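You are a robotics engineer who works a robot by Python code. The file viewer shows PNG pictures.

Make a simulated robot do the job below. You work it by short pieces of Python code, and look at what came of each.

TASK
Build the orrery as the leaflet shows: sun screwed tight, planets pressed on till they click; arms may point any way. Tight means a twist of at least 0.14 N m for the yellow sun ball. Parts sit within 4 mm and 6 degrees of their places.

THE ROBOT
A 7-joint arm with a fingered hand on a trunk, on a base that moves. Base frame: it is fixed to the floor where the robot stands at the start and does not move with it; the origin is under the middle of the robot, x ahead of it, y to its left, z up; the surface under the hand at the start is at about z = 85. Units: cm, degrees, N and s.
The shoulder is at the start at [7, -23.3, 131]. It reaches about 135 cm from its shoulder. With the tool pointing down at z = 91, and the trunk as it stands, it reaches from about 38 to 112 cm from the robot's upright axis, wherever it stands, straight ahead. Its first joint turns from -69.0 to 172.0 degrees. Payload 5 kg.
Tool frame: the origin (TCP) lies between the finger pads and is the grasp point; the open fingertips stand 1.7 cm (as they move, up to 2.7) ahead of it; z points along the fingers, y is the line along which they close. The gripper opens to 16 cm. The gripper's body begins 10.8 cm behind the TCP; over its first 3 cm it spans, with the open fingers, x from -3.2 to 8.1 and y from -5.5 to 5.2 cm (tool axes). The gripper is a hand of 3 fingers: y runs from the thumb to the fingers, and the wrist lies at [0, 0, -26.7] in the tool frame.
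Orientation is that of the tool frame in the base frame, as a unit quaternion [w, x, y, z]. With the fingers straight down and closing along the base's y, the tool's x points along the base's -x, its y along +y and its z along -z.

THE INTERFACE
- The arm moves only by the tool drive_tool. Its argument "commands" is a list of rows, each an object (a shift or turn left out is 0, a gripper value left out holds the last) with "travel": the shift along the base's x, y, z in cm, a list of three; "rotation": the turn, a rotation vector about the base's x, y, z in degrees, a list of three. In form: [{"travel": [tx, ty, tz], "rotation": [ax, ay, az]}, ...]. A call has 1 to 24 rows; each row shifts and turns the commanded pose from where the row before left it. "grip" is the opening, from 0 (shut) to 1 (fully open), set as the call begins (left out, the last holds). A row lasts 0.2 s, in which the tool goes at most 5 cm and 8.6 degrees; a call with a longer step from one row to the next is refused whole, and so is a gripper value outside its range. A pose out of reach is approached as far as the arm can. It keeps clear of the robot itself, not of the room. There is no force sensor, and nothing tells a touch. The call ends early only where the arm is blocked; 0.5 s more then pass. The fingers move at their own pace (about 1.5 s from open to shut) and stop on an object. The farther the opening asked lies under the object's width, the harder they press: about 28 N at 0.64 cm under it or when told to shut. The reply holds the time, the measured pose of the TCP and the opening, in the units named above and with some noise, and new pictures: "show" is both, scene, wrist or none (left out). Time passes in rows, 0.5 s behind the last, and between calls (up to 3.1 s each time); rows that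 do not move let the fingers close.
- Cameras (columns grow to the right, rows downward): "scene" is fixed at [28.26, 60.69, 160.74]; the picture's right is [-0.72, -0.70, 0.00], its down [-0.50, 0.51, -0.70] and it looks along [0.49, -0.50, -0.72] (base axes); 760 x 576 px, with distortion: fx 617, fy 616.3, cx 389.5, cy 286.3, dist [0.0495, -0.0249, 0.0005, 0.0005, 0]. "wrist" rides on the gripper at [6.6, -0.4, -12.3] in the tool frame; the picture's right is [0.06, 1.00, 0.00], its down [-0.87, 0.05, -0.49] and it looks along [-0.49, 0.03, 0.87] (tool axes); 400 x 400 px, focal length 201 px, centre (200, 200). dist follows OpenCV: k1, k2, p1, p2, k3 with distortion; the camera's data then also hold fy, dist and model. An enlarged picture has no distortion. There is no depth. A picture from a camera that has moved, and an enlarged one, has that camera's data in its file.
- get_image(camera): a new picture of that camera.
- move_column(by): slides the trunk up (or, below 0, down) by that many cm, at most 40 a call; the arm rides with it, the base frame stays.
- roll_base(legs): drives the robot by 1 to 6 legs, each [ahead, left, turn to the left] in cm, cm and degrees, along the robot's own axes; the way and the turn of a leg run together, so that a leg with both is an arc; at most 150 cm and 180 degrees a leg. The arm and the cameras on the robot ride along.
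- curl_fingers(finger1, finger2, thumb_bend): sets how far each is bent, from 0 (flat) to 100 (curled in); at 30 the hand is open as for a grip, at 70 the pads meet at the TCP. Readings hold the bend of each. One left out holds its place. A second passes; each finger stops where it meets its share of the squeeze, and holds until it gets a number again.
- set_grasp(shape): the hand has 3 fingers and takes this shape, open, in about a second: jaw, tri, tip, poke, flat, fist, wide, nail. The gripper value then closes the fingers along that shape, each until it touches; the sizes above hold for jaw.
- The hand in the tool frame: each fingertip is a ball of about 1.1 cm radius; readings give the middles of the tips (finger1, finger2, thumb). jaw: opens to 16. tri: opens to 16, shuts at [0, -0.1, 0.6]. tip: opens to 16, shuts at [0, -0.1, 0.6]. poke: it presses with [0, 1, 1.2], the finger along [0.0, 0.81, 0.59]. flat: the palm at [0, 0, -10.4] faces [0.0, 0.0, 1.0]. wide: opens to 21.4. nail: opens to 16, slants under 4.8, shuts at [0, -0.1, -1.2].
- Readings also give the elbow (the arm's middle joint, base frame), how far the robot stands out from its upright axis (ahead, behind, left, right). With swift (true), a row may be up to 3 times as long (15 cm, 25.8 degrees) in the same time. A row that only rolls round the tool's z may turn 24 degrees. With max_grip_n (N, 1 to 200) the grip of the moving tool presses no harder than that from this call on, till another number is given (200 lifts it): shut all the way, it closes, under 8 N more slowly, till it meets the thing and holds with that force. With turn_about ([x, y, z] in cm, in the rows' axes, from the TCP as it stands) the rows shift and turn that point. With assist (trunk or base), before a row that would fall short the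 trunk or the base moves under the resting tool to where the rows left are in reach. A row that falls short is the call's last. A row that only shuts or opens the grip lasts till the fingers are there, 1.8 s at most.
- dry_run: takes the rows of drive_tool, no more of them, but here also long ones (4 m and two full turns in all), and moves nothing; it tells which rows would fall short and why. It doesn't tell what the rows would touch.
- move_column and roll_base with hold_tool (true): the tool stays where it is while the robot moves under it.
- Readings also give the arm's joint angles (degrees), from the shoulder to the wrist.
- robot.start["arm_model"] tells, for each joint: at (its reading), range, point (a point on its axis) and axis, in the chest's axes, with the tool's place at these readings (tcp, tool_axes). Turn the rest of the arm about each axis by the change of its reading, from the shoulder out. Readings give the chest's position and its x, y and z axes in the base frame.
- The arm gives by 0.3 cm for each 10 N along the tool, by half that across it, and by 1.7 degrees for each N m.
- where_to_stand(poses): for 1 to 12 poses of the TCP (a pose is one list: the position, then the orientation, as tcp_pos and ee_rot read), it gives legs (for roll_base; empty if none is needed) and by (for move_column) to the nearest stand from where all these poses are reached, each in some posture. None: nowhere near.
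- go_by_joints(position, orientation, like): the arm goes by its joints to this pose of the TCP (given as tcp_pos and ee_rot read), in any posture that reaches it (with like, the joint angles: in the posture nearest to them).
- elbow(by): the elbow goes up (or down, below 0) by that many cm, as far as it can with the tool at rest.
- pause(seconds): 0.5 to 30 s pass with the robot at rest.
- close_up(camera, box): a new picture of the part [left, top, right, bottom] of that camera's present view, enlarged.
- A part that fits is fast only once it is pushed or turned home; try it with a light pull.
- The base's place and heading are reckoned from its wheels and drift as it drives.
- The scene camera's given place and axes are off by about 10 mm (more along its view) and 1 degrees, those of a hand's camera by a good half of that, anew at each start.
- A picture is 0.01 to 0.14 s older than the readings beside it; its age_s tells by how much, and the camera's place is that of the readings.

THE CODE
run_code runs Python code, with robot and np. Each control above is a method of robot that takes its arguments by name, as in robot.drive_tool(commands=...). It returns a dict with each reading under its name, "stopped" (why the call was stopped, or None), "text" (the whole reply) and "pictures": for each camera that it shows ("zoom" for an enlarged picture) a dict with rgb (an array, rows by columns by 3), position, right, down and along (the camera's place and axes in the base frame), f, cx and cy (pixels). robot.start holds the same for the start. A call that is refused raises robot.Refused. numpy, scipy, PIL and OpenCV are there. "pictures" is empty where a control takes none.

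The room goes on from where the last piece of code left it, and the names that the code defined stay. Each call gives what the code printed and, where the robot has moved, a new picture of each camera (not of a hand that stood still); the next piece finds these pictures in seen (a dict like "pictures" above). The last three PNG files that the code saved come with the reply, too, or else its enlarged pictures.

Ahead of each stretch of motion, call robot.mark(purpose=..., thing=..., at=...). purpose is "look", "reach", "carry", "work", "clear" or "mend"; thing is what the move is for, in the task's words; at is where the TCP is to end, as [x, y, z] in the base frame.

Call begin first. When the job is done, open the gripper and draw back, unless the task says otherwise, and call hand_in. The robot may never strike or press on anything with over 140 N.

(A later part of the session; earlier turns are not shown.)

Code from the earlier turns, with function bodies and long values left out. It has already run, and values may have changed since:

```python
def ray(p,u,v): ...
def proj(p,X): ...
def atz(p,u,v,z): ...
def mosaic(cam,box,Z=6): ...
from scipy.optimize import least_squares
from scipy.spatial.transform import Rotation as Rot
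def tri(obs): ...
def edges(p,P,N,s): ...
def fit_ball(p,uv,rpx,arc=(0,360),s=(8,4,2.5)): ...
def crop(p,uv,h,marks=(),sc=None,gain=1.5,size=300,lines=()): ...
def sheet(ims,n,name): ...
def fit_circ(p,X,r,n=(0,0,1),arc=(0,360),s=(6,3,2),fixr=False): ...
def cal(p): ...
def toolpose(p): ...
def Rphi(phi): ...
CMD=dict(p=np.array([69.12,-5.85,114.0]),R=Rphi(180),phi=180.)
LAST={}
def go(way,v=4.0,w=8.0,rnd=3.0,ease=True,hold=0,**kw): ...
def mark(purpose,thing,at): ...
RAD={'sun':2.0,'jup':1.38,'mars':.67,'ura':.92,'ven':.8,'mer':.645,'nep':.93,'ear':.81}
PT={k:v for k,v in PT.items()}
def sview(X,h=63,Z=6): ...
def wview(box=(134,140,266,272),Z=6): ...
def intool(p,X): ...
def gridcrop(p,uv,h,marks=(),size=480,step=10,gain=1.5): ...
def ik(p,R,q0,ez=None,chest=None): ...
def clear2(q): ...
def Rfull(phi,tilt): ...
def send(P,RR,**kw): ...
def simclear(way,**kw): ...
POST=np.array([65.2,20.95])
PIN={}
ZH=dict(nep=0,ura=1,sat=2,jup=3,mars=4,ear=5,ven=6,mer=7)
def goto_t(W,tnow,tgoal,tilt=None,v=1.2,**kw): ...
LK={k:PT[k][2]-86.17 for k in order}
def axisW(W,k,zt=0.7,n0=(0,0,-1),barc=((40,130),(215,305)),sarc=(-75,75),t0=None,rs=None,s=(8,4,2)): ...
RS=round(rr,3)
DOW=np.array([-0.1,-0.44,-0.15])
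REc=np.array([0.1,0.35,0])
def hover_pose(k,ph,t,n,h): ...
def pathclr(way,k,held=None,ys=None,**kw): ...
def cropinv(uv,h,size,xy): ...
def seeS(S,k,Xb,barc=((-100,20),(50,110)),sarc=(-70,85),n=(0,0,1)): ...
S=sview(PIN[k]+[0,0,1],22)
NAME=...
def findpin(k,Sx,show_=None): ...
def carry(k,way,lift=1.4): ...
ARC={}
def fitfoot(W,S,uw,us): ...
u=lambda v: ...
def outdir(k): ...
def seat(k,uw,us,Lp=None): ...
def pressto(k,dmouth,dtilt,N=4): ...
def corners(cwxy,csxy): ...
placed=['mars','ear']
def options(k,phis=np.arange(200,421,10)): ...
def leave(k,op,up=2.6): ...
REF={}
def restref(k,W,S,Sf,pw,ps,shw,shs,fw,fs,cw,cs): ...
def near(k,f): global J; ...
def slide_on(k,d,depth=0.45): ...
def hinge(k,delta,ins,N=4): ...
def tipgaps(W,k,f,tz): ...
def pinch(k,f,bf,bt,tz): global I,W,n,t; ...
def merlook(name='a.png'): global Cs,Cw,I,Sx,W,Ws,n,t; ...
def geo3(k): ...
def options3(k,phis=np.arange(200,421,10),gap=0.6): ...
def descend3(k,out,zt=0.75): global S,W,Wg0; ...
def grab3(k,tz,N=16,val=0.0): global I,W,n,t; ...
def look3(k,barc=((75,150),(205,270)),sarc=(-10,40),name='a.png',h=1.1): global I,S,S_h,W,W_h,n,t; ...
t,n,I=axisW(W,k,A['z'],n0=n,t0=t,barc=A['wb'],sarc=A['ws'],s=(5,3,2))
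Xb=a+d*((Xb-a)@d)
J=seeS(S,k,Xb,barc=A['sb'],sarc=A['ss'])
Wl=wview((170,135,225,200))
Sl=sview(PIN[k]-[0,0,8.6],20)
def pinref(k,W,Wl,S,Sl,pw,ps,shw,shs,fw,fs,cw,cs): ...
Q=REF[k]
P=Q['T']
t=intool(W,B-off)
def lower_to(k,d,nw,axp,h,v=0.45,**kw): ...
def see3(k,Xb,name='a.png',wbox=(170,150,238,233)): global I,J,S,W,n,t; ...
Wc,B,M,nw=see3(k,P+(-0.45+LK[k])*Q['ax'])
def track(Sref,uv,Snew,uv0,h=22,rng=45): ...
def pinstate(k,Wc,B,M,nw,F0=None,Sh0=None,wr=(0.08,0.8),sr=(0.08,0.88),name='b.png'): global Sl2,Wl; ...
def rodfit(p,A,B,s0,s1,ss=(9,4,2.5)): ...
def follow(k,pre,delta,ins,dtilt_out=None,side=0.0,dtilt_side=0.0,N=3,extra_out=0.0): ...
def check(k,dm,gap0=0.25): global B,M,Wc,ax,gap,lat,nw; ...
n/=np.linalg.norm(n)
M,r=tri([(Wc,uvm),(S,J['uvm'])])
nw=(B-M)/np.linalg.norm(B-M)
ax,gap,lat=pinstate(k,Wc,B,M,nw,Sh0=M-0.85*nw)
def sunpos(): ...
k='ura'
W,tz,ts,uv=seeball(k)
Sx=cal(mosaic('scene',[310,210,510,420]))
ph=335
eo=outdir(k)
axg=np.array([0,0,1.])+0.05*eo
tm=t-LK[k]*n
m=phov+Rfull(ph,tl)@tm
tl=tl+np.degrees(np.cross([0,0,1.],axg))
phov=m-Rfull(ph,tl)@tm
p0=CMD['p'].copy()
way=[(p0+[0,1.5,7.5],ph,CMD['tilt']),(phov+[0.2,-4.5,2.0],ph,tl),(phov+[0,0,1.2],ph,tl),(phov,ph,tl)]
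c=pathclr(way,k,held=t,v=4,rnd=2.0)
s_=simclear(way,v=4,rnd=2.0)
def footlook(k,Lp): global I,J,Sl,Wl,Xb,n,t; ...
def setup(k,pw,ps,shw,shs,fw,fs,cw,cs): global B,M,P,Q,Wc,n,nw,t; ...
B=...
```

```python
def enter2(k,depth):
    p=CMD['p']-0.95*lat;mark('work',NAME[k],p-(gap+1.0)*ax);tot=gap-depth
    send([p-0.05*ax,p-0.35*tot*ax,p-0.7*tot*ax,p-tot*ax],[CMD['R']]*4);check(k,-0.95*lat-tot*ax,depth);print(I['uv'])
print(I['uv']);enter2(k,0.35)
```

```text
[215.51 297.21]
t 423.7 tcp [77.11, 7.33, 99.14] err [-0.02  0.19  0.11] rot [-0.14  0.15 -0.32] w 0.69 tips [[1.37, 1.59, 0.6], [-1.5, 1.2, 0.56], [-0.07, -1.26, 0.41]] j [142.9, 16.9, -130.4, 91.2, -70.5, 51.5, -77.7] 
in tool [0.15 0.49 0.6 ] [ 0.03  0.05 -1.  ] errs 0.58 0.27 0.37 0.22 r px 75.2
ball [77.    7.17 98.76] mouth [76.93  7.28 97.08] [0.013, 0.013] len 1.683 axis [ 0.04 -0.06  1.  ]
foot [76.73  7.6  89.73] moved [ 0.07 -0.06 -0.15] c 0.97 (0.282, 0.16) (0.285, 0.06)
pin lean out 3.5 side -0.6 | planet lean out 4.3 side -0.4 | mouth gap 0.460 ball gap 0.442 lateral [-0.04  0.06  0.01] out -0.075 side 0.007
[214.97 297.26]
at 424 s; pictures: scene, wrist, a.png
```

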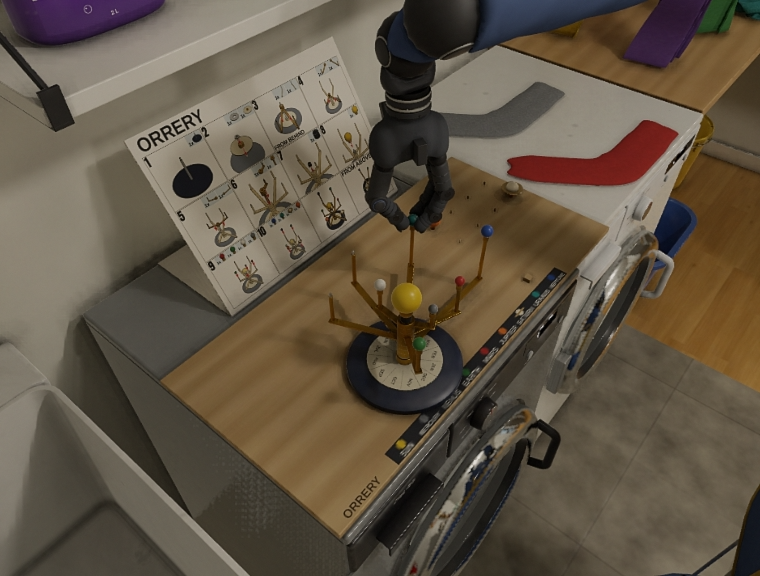

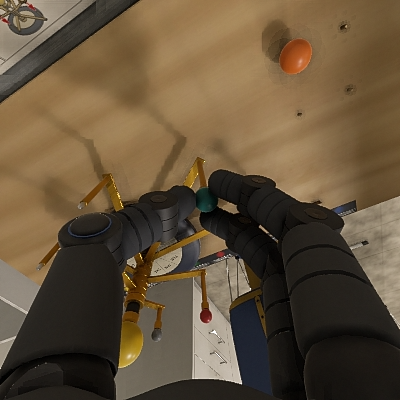

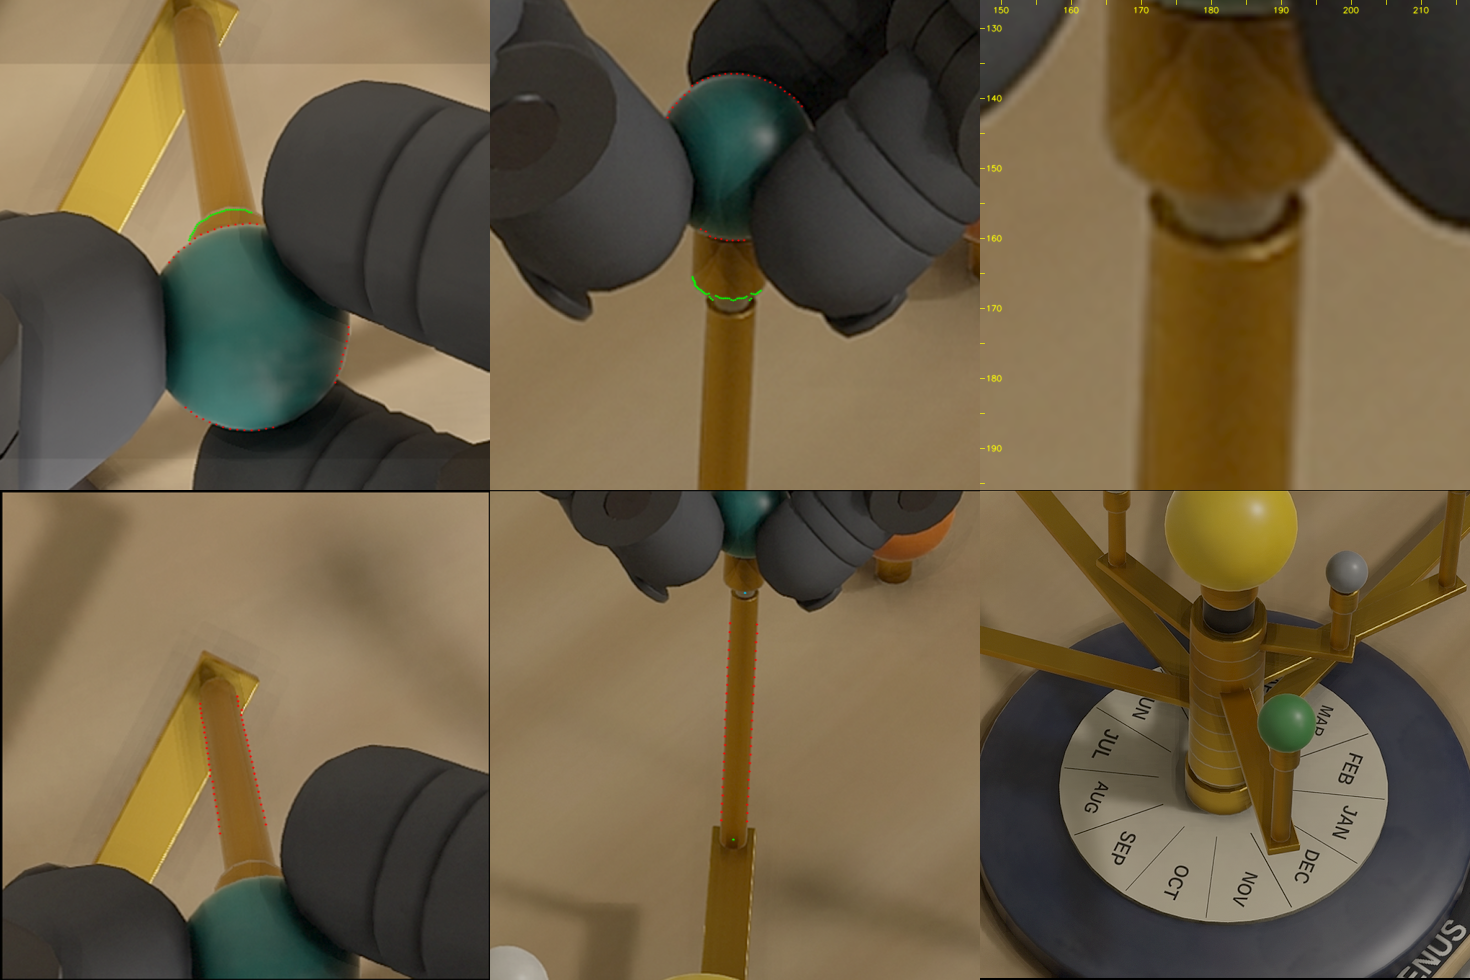

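```python
def ride(k,segs):
    """segs: (dip of the arm in degrees, way along the pin, extra outward, extra sideways, rows)"""
    F,Sh=REF[k]['now'];e=F[:2]-POST;eo=np.r_[e/np.linalg.norm(e),0];et=np.cross([0,0,1.],eo);Hb=np.r_[POST,89.65+0.9*ZH[k]]
    ph=CMD['phi'];tm=t-LK[k]*n;m00=m0=CMD['p']+CMD['R']@tm;t0=np.array(CMD['tilt']);Pp=[];RR=[]
    for delta,ins,xo,xs,N in segs:
        ax=(Sh-F)/np.linalg.norm(Sh-F)
        for s in np.arange(1,N+1)/N:
            Q_=Rot.from_rotvec(np.radians(et*delta*s)).as_matrix();m=m0+(Q_@(Sh-Hb)-(Sh-Hb))-ins*s*(Q_@ax)+s*(xs*et+xo*eo)
            Rn=Rfull(ph,t0+et*delta*s);Pp.append(m-Rn@tm);RR.append(Rn)
        m0=m;t0=t0+et*delta;F,Sh=Hb+Q_@(F-Hb),Hb+Q_@(Sh-Hb)
    mark('work',NAME[k],Pp[-1]);print('mouth by',(m-m00).round(2));send(Pp,RR);CMD['tilt']=t0;REF[k]['now']=(F,Sh)
    return m-m00+LK[k]*(Rn@n-Rfull(ph,t0-et*sum(s[0] for s in segs))@n)
dm=ride(k,[(0,0.42,0.05,0,2),(3.0,0.1,0,0,4),(0,0.3,0,0,2)]);check(k,dm,0.03);print(I['uv'],'sun',sunpos())
```

```text
mouth by [ 0.18 -0.2  -1.77]
t 425.9 tcp [77.46, 6.81, 97.44] err [ 0.07 -0.03  0.17] rot [-0.08  0.26 -0.2 ] w 0.56 tips [[1.37, 1.59, 0.6], [-1.5, 1.2, 0.56], [0.04, -1.27, 0.46]] j [141.1, 18.9, -129.8, 91.5, -69.2, 51.7, -77.4] 
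in tool [0.15 0.52 0.6 ] [ 0.04  0.05 -1.  ] errs 0.52 0.33 0.38 0.38 r px 75.4
ball [77.26  6.79 97.1 ] mouth [77.11  6.97 95.43] [0.008, 0.008] len 1.688 axis [ 0.09 -0.11  0.99]
foot [76.57  7.72 88.49] moved [-0.09  0.06 -1.38] c 0.88 (0.284, 0.15) (0.284, 0.08)
pin lean out 7.9 side -0.5 | planet lean out 8.0 side -0.2 | mouth gap 0.091 ball gap 0.079 lateral [-0.04  0.03  0.01] out -0.050 side -0.016
[217.1  297.05] sun (array([ 65.2 ,  20.93, 100.84]), array([146.57, 108.38]))
at 426 s; pictures: scene, wrist, a.png
```

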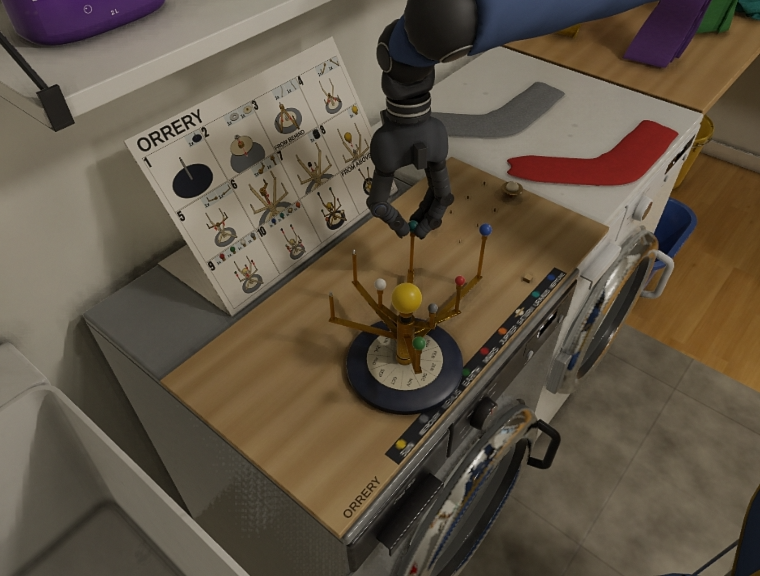

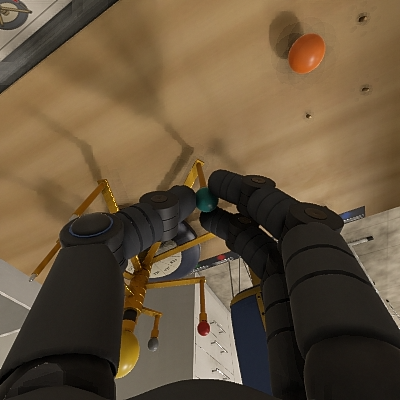

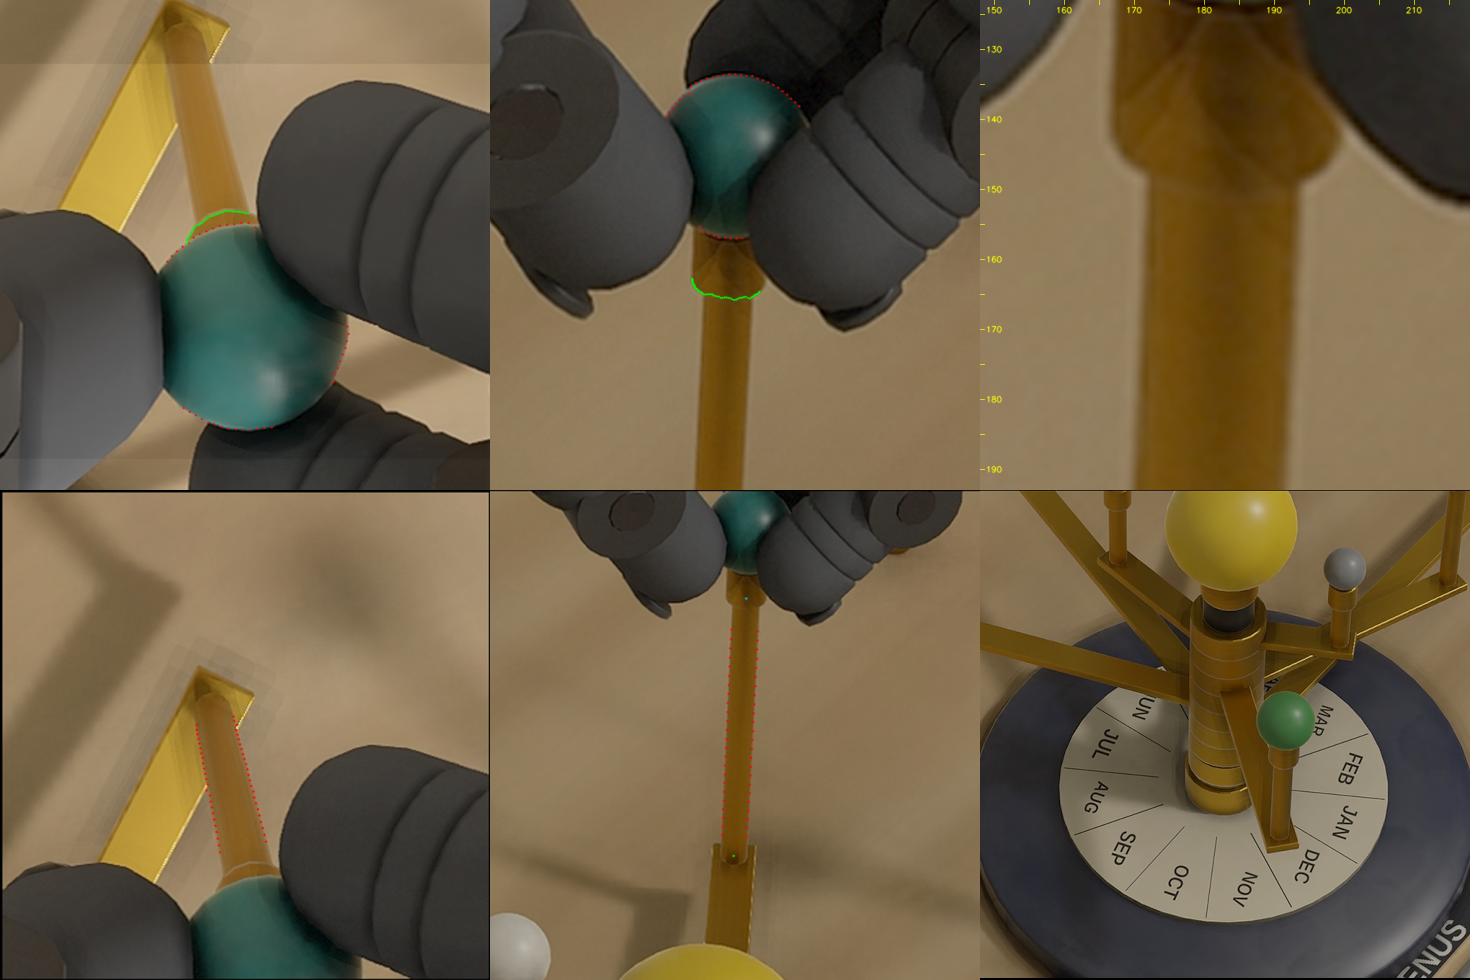

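```python
F_,Sh_=REF[k]['now'];Sl3=sview(F_,20);print(proj(Sl3,F_),proj(Wl,F_))
sheet([gridcrop(Wl,proj(Wl,F_)[0],45,[proj(Wl,F_)],size=600,step=5),gridcrop(Sl3,proj(Sl3,F_)[0],35,[proj(Sl3,F_)],size=600,step=5)],2,'a.png')
```

```text
[[124.98  94.67]] [[171.31 177.67]]
at 426 s; pictures: a.png
```

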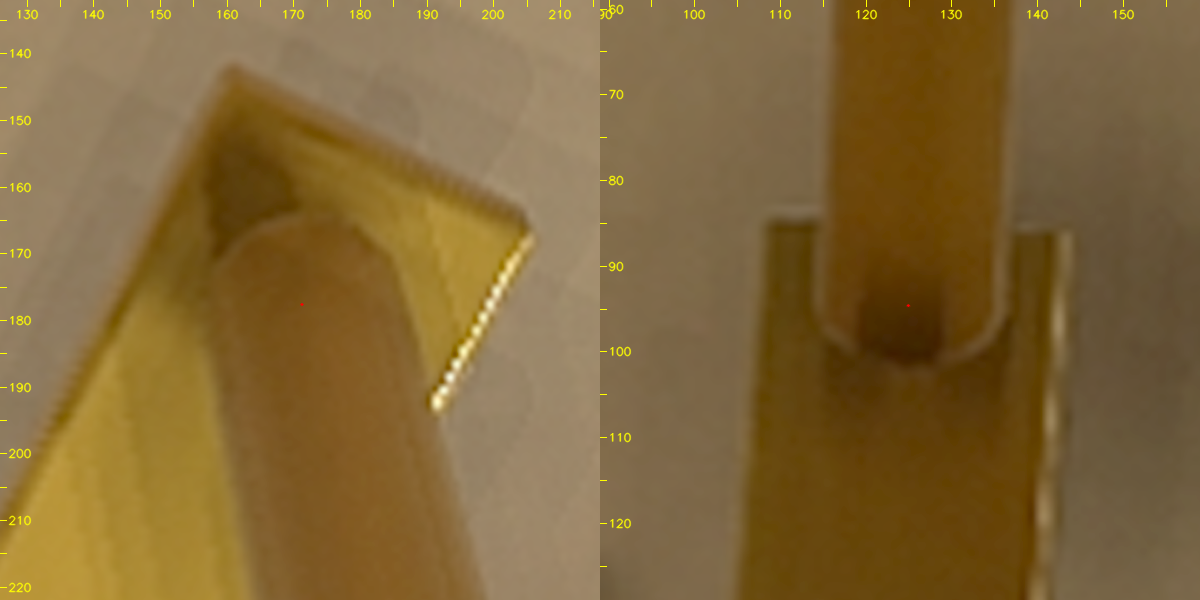

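```python
dm=ride(k,[(1.5,0.0,0.17,0,3)]);check(k,dm,0.03);print(I['uv'],'sun',sunpos())
```

```text
mouth by [ 0.19 -0.22 -0.48]
t 426.9 tcp [77.8, 6.8, 97.15] err [0.18 0.22 0.37] rot [-0.17  0.22  0.03] w 0.59 tips [[1.37, 1.59, 0.6], [-1.5, 1.2, 0.56], [0.04, -1.27, 0.46]] j [140.5, 19.7, -129.6, 91.2, -68.7, 52.2, -77.6] 
in tool [0.12 0.52 0.6 ] [ 0.04  0.06 -1.  ] errs 0.52 0.29 0.32 0.3 r px 75.3
ball [77.49  6.58 96.58] mouth [77.3   6.8  94.91] [0.008, 0.008] len 1.693 axis [ 0.11 -0.13  0.98]
foot [76.66  7.64 88.02] moved [-0.   -0.02 -1.86] c 0.88 (0.281, 0.21) (0.283, 0.09)
pin lean out 9.0 side -0.4 | planet lean out 9.8 side 0.1 | mouth gap 0.072 ball gap 0.065 lateral [-0.04  0.03  0.01] out -0.045 side -0.009
[217.25 299.52] sun (array([ 65.2 ,  20.93, 100.84]), array([146.59, 108.18]))
at 427 s; pictures: scene, wrist, a.png
```

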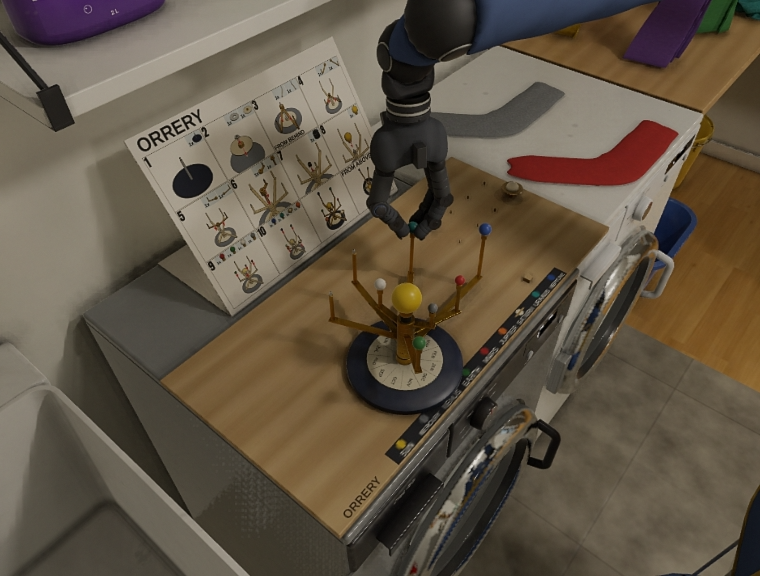

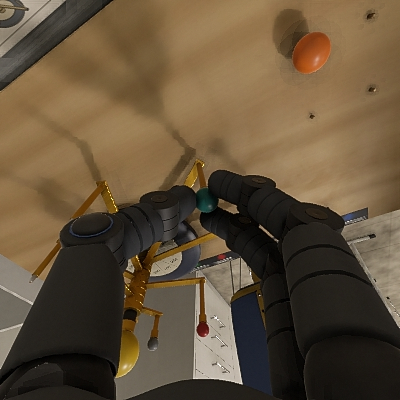

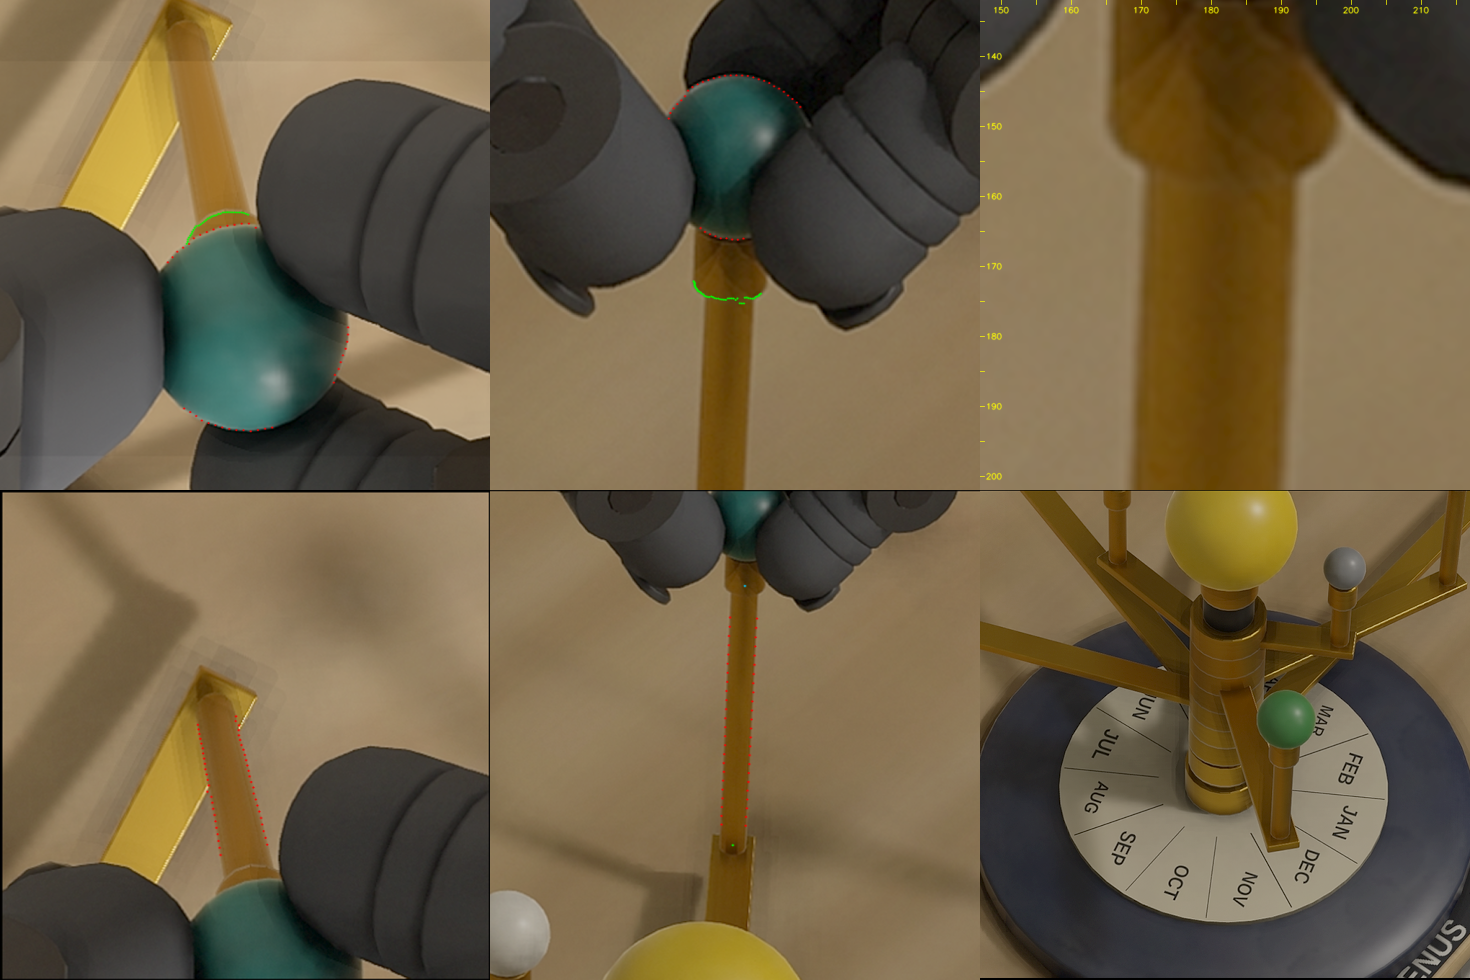

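```python
dm=ride(k,[(-4.5,-0.38,-0.17,0,5),(-0.1,-0.6,0,0,3)])
B=Q['Sh']+LK[k]*Q['ax']+[0,0,0.3];REF[k]['now']=(Q['F']+[0,0,0.3],Q['Sh']+[-0.08,0.09,0.3]);check(k,np.zeros(3),0.05);print(I['uv'],'sun',sunpos())
```

```text
mouth by [-0.33  0.37  2.46]
t 428.8 tcp [77.13, 7.4, 99.32] err [-0.04  0.31  0.08] rot [-0.08  0.69 -0.32] w 0.51 tips [[1.62, 1.5, 0.45], [-1.49, 1.11, 0.54], [0.04, -1.27, 0.46]] j [143.3, 16.3, -131.3, 90.8, -70.0, 52.7, -78.0] 
in tool [0.13 0.48 0.6 ] [ 0.02  0.03 -1.  ] errs 0.52 0.27 0.37 0.32 r px 75.0
ball [76.96  7.2  98.8 ] mouth [76.88  7.26 97.12] [0.007, 0.007] len 1.68 axis [ 0.05 -0.03  1.  ]
foot [76.65  7.36 90.12] moved [-0.01 -0.3   0.25] c 0.97 (0.291, 0.21) (0.285, 0.07)
pin lean out 2.3 side 1.0 | planet lean out 3.3 side 0.8 | mouth gap 0.100 ball gap 0.080 lateral [-0.05  0.03  0.  ] out -0.054 side -0.015
[213.96 298.49] sun (array([ 65.2 ,  20.93, 100.84]), array([146.48, 108.21]))
at 429 s; pictures: scene, wrist, a.png
```

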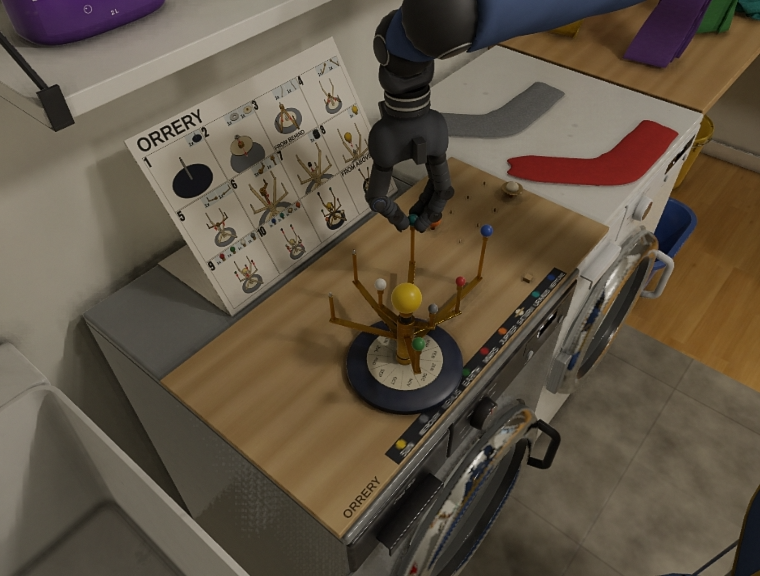

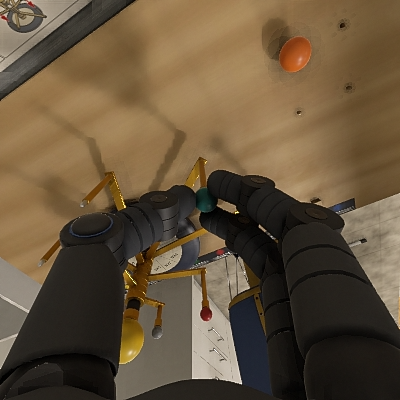

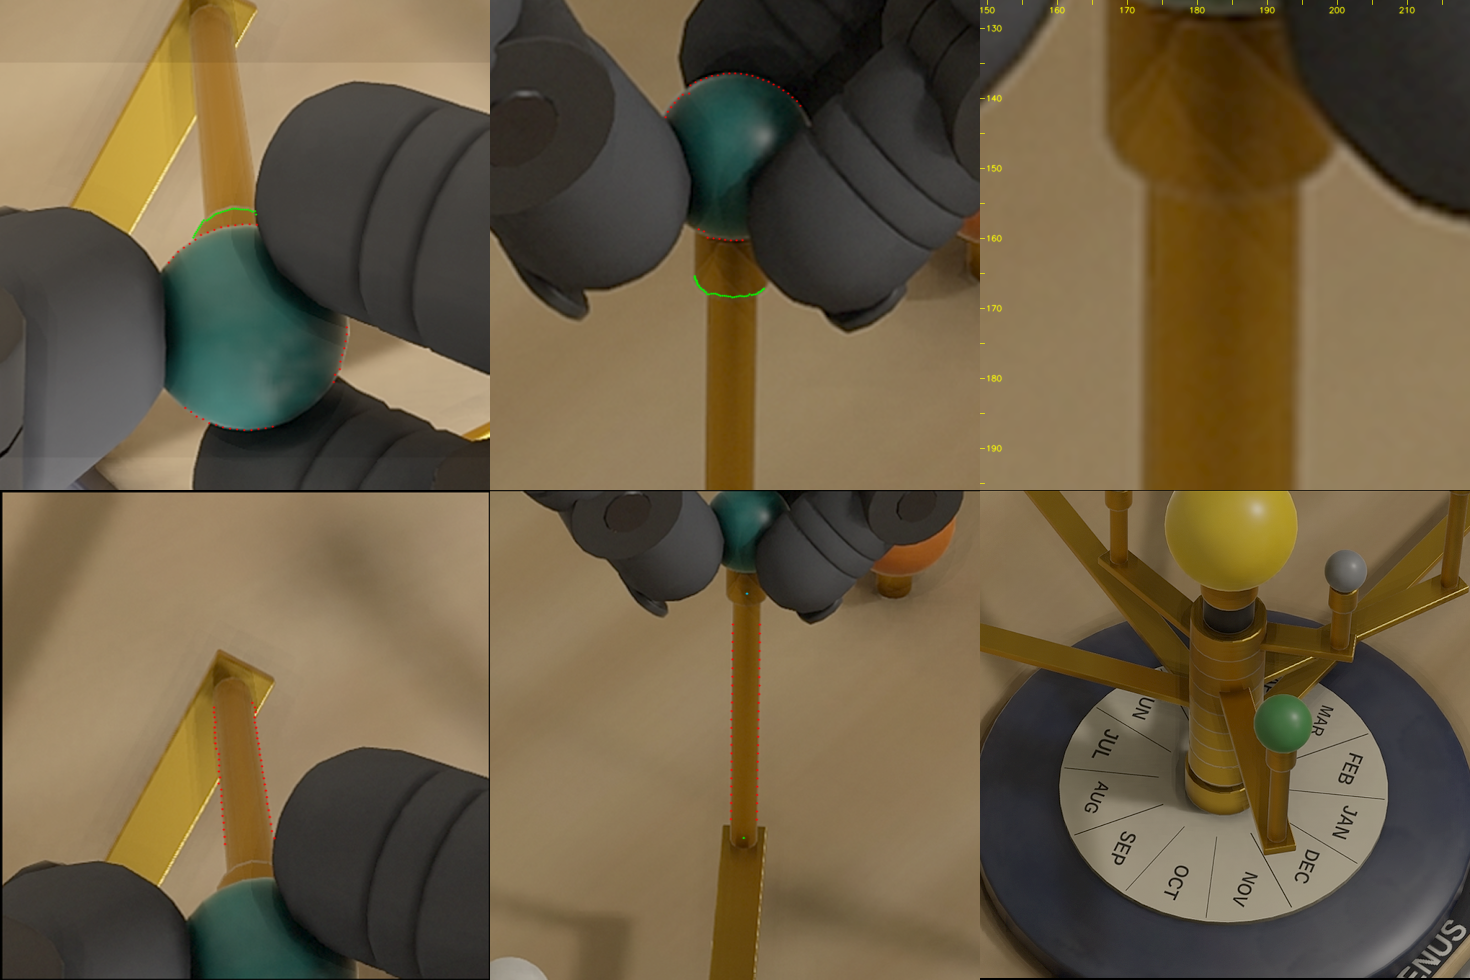

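```python
Ss=sview(PT['sat'],22);uv=proj(Ss,PT['sat'])[0];print(uv,Ss['f']/((PT['sat']-Ss['position'])@Ss['along']))
sheet([gridcrop(Ss,uv,90,size=1000)],1,'a.png')
```

```text
[133.83 105.44] 31.73053927595966
at 429 s; pictures: a.png
```

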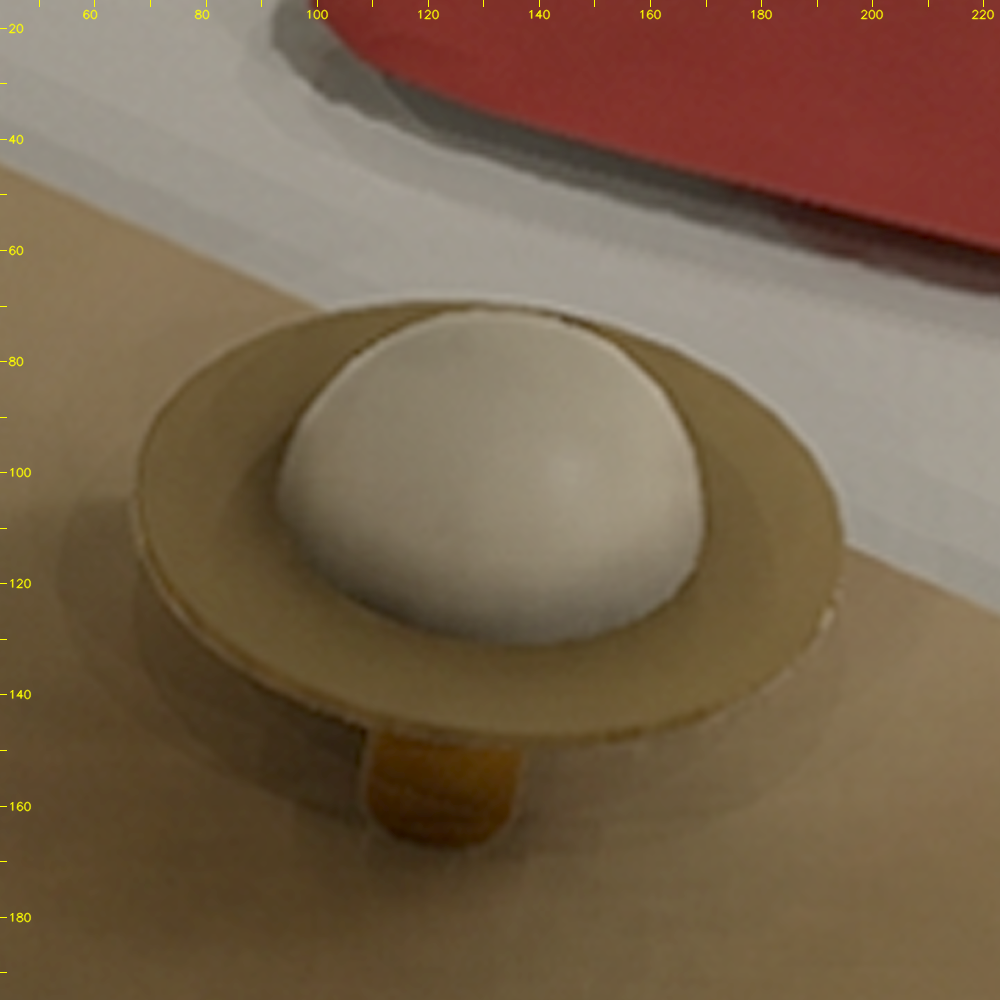

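```python
def fit_ring(p,X,r,n0=(0,0,1),arc=(0,360),s=(6,3,2),fixr=False):
    n=np.array(n0,float);X=np.array(X,float);dv=(X-p['position'])/np.linalg.norm(X-p['position'])
    a1=np.cross(dv,[0,0,1.]);a1/=np.linalg.norm(a1);a2=np.cross(dv,a1)
    th=np.radians(np.concatenate([np.arange(x,y,3.) for x,y in np.array(arc).reshape(-1,2)]))
    def pts(x,dr=0):
        nn=np.array([x[3],x[4],1.]);nn/=np.linalg.norm(nn);e1=-dv-nn*(-dv@nn);e1/=np.linalg.norm(e1);e2=np.cross(nn,e1)
        return proj(p,X+x[0]*a1+x[1]*a2+((r if fixr else x[2])+dr)*(np.cos(th)[:,None]*e1+np.sin(th)[:,None]*e2))
    x=np.array([0,0,r,n[0]/n[2],n[1]/n[2]])
    for ss in s:
        P0=pts(x);T=np.gradient(P0,axis=0);T/=np.linalg.norm(T,axis=1)[:,None];N=np.c_[T[:,1],-T[:,0]];E,_=edges(p,P0,N,ss)
        res=lambda x:((pts(x)-E)*N).sum(1);x=least_squares(res,x,loss='cauchy',f_scale=0.6,x_scale=0.02).x
    nn=np.array([x[3],x[4],1.]);return X+x[0]*a1+x[1]*a2,x[2],nn/np.linalg.norm(nn),E,float(np.median(np.abs(res(x))))
Xr=atz(Ss,131,108,88.2);Cr,rr,nr,E,e=fit_ring(Ss,Xr,2.0);print(Cr,rr,nr,e)
Mm,_,Em,em=fit_circ(Ss,atz(Ss,122.5,159,86.17),RS,arc=(-80,80),fixr=True);print('mouth',Mm,em)
ub,ab,Eb,eb=fit_ball(Ss,np.array([131.5,107.]),38,arc=(-175,5),s=(4,3,2));a,d=ray(Ss,*ub);s_=((Mm-a)[:2]@d[:2])/(d[:2]@d[:2]);Cb=a+d*s_;print('ball',Cb,np.sin(ab)*s_,eb,'LK',Cb[2]-86.17)
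sheet([crop(Ss,uv,90,[E,Em,Eb],size=800)],1,'a.png')
```

```text
[ 78.47 -22.11  88.21] 2.0004687396807985 [-0.01 -0.    1.  ] 0.1732664886159936
mouth [ 78.48 -22.1   86.17] 0.3937607956870001
ball [ 78.48 -22.1   88.19] 1.1847004874817324 0.24474104616687242 LK 2.0209797791617206
at 429 s; pictures: a.png
```

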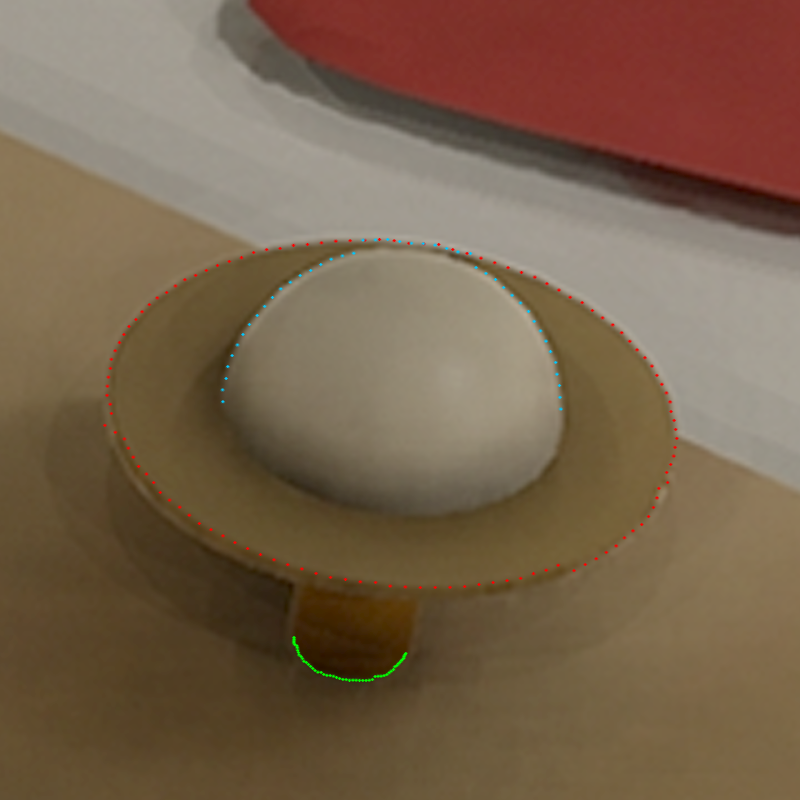

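```python
PT['sat']=np.array([78.48,-22.10,88.17]);LK['sat']=2.0;RAD['sat']=1.19;RAD['ring']=2.0
def room(kk,ph,lean,dip,tg):
    eo=outdir(kk);et=np.cross([0,0,1.],eo);Rn=Rfull(ph,et*lean);h=PIN[kk][2]-0.72-(89.65+0.9*ZH[kk])
    L=np.linalg.norm(PIN[kk][:2]-POST);m=PIN[kk]-[0,0,0.72]+eo*h*np.radians(dip)-[0,0,L*np.radians(dip)]
    p=m+DOW-Rn@(tg+[0,0,LK[kk]]);q=np.array(LAST['joint angles'])
    for s in np.linspace(0.1,1,10):
        q,e=ik(CMD['p']*(1-s)+p*s+[-0.5,0.35,0.1],Rfull(CMD['phi']*(1-s)+ph*s,CMD['tilt']*(1-s)+et*lean*s),q)
    return clear2(q),q
for kk in('sat','jup'):
  for ph in(270,300,330,360,390):
    print(kk,ph,[room(kk,ph,l,d,np.array([0,0.25,0.7]))[0] for l,d in((3,-8),(3,0),(6,3),(10,7))],room(kk,ph,10,7,np.array([0,0.25,0.7]))[1].round(0))
print(LAST['elbow'])
```

```text
sat 270 [4.58, 4.17, 2.77, 1.62] [ 131.    9. -124.   72.  -83.   56.  -25.]
sat 300 [4.68, 4.27, 2.87, 1.68] [ 133.    8. -128.   73.  -78.   59.  -52.]
sat 330 [4.89, 4.47, 3.06, 1.83] [ 136.    7. -132.   75.  -71.   62.  -78.]
sat 360 [5.2, 4.76, 3.33, 2.05] [ 138.    6. -137.   77.  -63.   65. -103.]
sat 390 [5.59, 5.13, 3.68, 2.32] [ 140.    5. -141.   79.  -53.   67. -127.]
jup 270 [8.06, 7.59, 5.92, 4.03] [ 134.   -5. -131.   66.  -84.   65.  -25.]
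jup 300 [8.18, 7.7, 6.03, 4.07] [ 135.   -5. -131.   66.  -83.   66.  -54.]
jup 330 [8.41, 7.94, 6.28, 4.33] [ 137.   -6. -135.   69.  -75.   69.  -79.]
jup 360 [8.76, 8.29, 6.63, 4.72] [ 139.   -7. -139.   71.  -65.   72. -102.]
jup 390 [9.21, 8.73, 7.08, 5.18] [ 141.   -7. -142.   74.  -55.   73. -124.]
[48.67, -26.3, 139.59]
at 429 s; pictures: none, as the robot has not moved
```

```python
follow('ura',0,0.1,0.5,N=2)
placed.append('ura');board=['sat','jup'];PIN['ura']=REF['ura']['T']+[0.05,-0.1,-0.1]
p0=CMD['p'].copy();mark('clear',NAME['ura'],p0+[0.1,-0.3,2.8])
send([p0,p0+[0,0,0.3],p0+[0,0,1.4],p0+[0.1,-0.3,2.8]],[CMD['R']]*4,grip=0.29)
k='sat';ph=368;tl=-REc;tg,s=geo3('ring');pg=PT[k]+DOW-Rphi(ph)@tg;print(tg,s)
way=[(p0+[0.5,-6,3.7],342,tl),(pg+[0,1,7.5],ph,tl),(pg+[0,0,2.4],ph,tl)]
c=pathclr(way,k,v=4,rnd=2.5);s_=simclear(way+[(pg,ph,tl)],v=4,rnd=2.5)
def seering(arc=(0,360),X=None,n0=(0,0,1),s=(14,6,2.5),box=(150,140,256,246)):
    W=wview(box);X=PT['sat']+[0,-0.3,0.04] if X is None else X
    C,rr,nr,E,e=fit_ring(W,X,2.0,n0=n0,arc=arc,s=s);a=W['position'];Cs=a+(C-a)*2.0/rr;Cz=a+(C-a)*(PT['sat'][2]+0.04-a[2])/(C[2]-a[2])
    o,R=toolpose(W);print('ring in tool by z',intool(W,Cz),'by size',intool(W,Cs),'normal',(R.T@nr).round(3),'e',round(e,2));return W,intool(W,Cz),intool(W,Cs),proj(W,C)[0],E,R.T@nr
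if c>0.8 and s_>2.2:
    mark('reach',NAME[k],pg);go(way,v=4,rnd=2.5,max_grip_n=14)
    out=seering()
    Sx=sview(PIN['ura']-[0,0,3],40)
    sheet([crop(out[0],out[3],260,[out[4]],size=700),crop(Sx,proj(Sx,PIN['ura']-[0,0,3])[0],180,size=700)],2,'a.png')
```

```text
mouth by [-0.01  0.   -0.53] tilt by [ 0.1  0.1 -0. ]
t 429.7 tcp [77.23, 7.24, 98.73] err [0.07 0.15 0.02] rot [-0.2   0.4  -0.31] w 0.51 tips [[1.62, 1.5, 0.45], [-1.49, 1.11, 0.54], [0.04, -1.27, 0.46]] j [143.1, 16.6, -131.1, 91.3, -69.8, 52.1, -77.5] 
t 432.2 tcp [77.21, 7.06, 101.56] err [-0.05  0.27  0.05] rot [-0.2   0.4  -0.31] w 4.53 tips [[1.5, 3.34, 0.64], [-1.53, 3.42, 0.59], [-0.01, -3.47, 0.53]] j [144.7, 15.6, -132.1, 89.2, -71.5, 54.6, -80.3] 
[0.   0.22 0.7 ] 1.7455723940324703
clearance [ 1.6  1.6  3.1  5.7  8.5  8.8  9.6 11.3 12.  11.7]
shelf room min 8.33 end 14.92 [ 149.   40. -147.  106.  -68.   36. -124.]
t 434.7 tcp [78.28, -22.36, 91.25] err [-0.07 -0.04  0.13] rot [ 0.    0.11 -0.32] w 4.53 tips [[1.5, 3.34, 0.64], [-1.53, 3.42, 0.59], [-0.01, -3.47, 0.53]] j [148.3, 41.9, -141.3, 104.6, -74.7, 36.2, -126.2] 
ring in tool by z [0.11 0.01 2.93] by size [ 0.52 -0.02  2.06] normal [-0.03  0.15 -0.99] e 0.6
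at 435 s; pictures: scene, wrist, a.png
```

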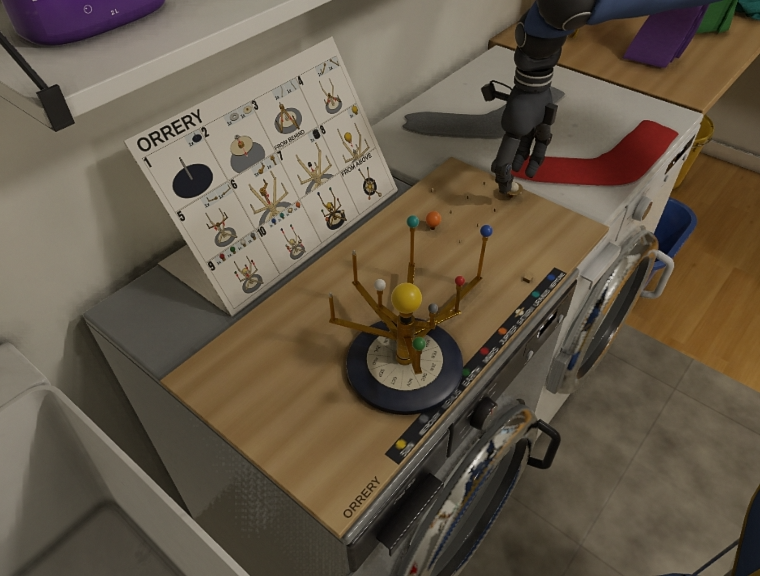

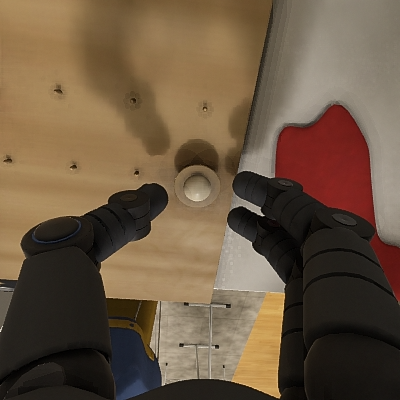

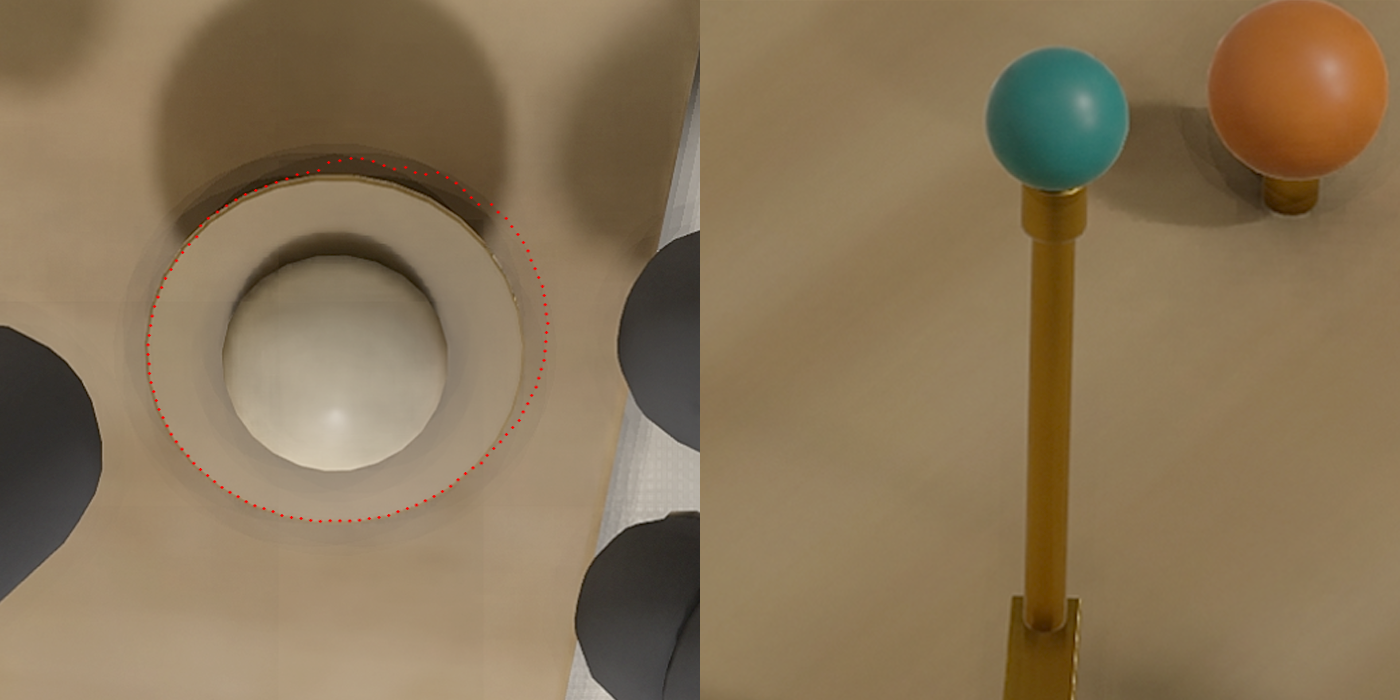

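```python
def seesat(W,Xg,barc=(-10,190),rarc=(0,360),n0=(0,0,1),sb=(20,8,3)):
    uv=proj(W,Xg)[0];ub,ab,Eb,eb=fit_ball(W,uv,RAD['sat']*W['f']/((Xg-W['position'])@W['along']),arc=barc,s=sb)
    a,d=ray(W,*ub);Cz=a+d*(Xg[2]-a[2])/d[2];Cb=a+d*RAD['sat']/np.sin(ab)
    C,rr,nr,E,e=fit_ring(W,Cz+0.04*np.array(n0),2.0,n0=n0,arc=rarc,s=(4,3,2));Cs=a+(C-a)*2.0/rr-0.04*nr
    o,R=toolpose(W);print('by z',intool(W,Cz),'by ball size',intool(W,Cb),'by ring',intool(W,Cs),'normal',(R.T@nr).round(3),'e',round(eb,2),round(e,2))
    return dict(uv=ub,Eb=Eb,E=E,tz=intool(W,Cz),ts=intool(W,Cs),n=R.T@nr)
W=out[0];G=seesat(W,atz(W,*cropinv(out[3],260,700,(334,360)),PT[k][2]))
sheet([crop(W,G['uv'],200,[G['E'],G['Eb']],size=700)],1,'a.png')
```

```text
by z [-0.   -0.15  2.97] by ball size [ 0.01 -0.15  2.96] by ring [-0.06 -0.15  3.18] normal [ 0.06 -0.   -1.  ] e 0.22 0.38
at 435 s; pictures: a.png
```

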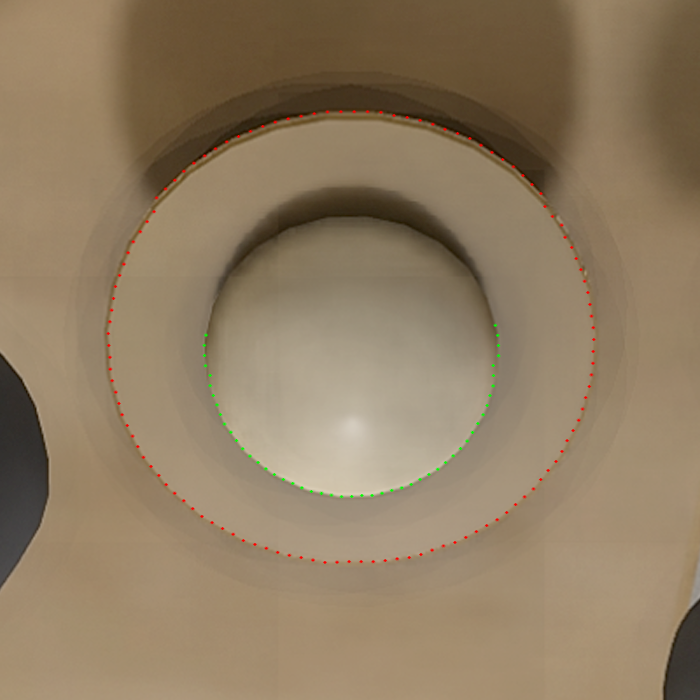

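```python
goto_t(W,G['tz'],np.array([0.06,0.09,0.66]))
W=wview((150,160,256,246));o,R=toolpose(W);G=seesat(W,np.r_[(o+R@np.array([0,0.24,0.66]))[:2],PT[k][2]]);Wg0=W
ft=np.array(LAST['fingertips']);Es=[G['E'],G['Eb']]
S=sview(PT[k],25);sheet([crop(W,G['uv'],260,Es,size=700),crop(S,proj(S,PT[k])[0],110,size=700)],2,'a.png')
```

```text
move [-0.09  0.23 -2.31]
t 435.7 tcp [78.26, -22.05, 88.88] err [-0.    0.04  0.07] rot [ 0.    0.11 -0.32] w 4.53 tips [[1.5, 3.34, 0.64], [-1.53, 3.42, 0.59], [-0.01, -3.47, 0.53]] j [146.7, 42.6, -140.9, 105.9, -73.5, 34.3, -124.7] 
by z [-0.02  0.2   0.86] by ball size [0.07 0.19 0.7 ] by ring [-0.04  0.21  0.88] normal [ 0.01  0.01 -1.  ] e 0.25 0.22
at 436 s; pictures: scene, wrist, a.png
```

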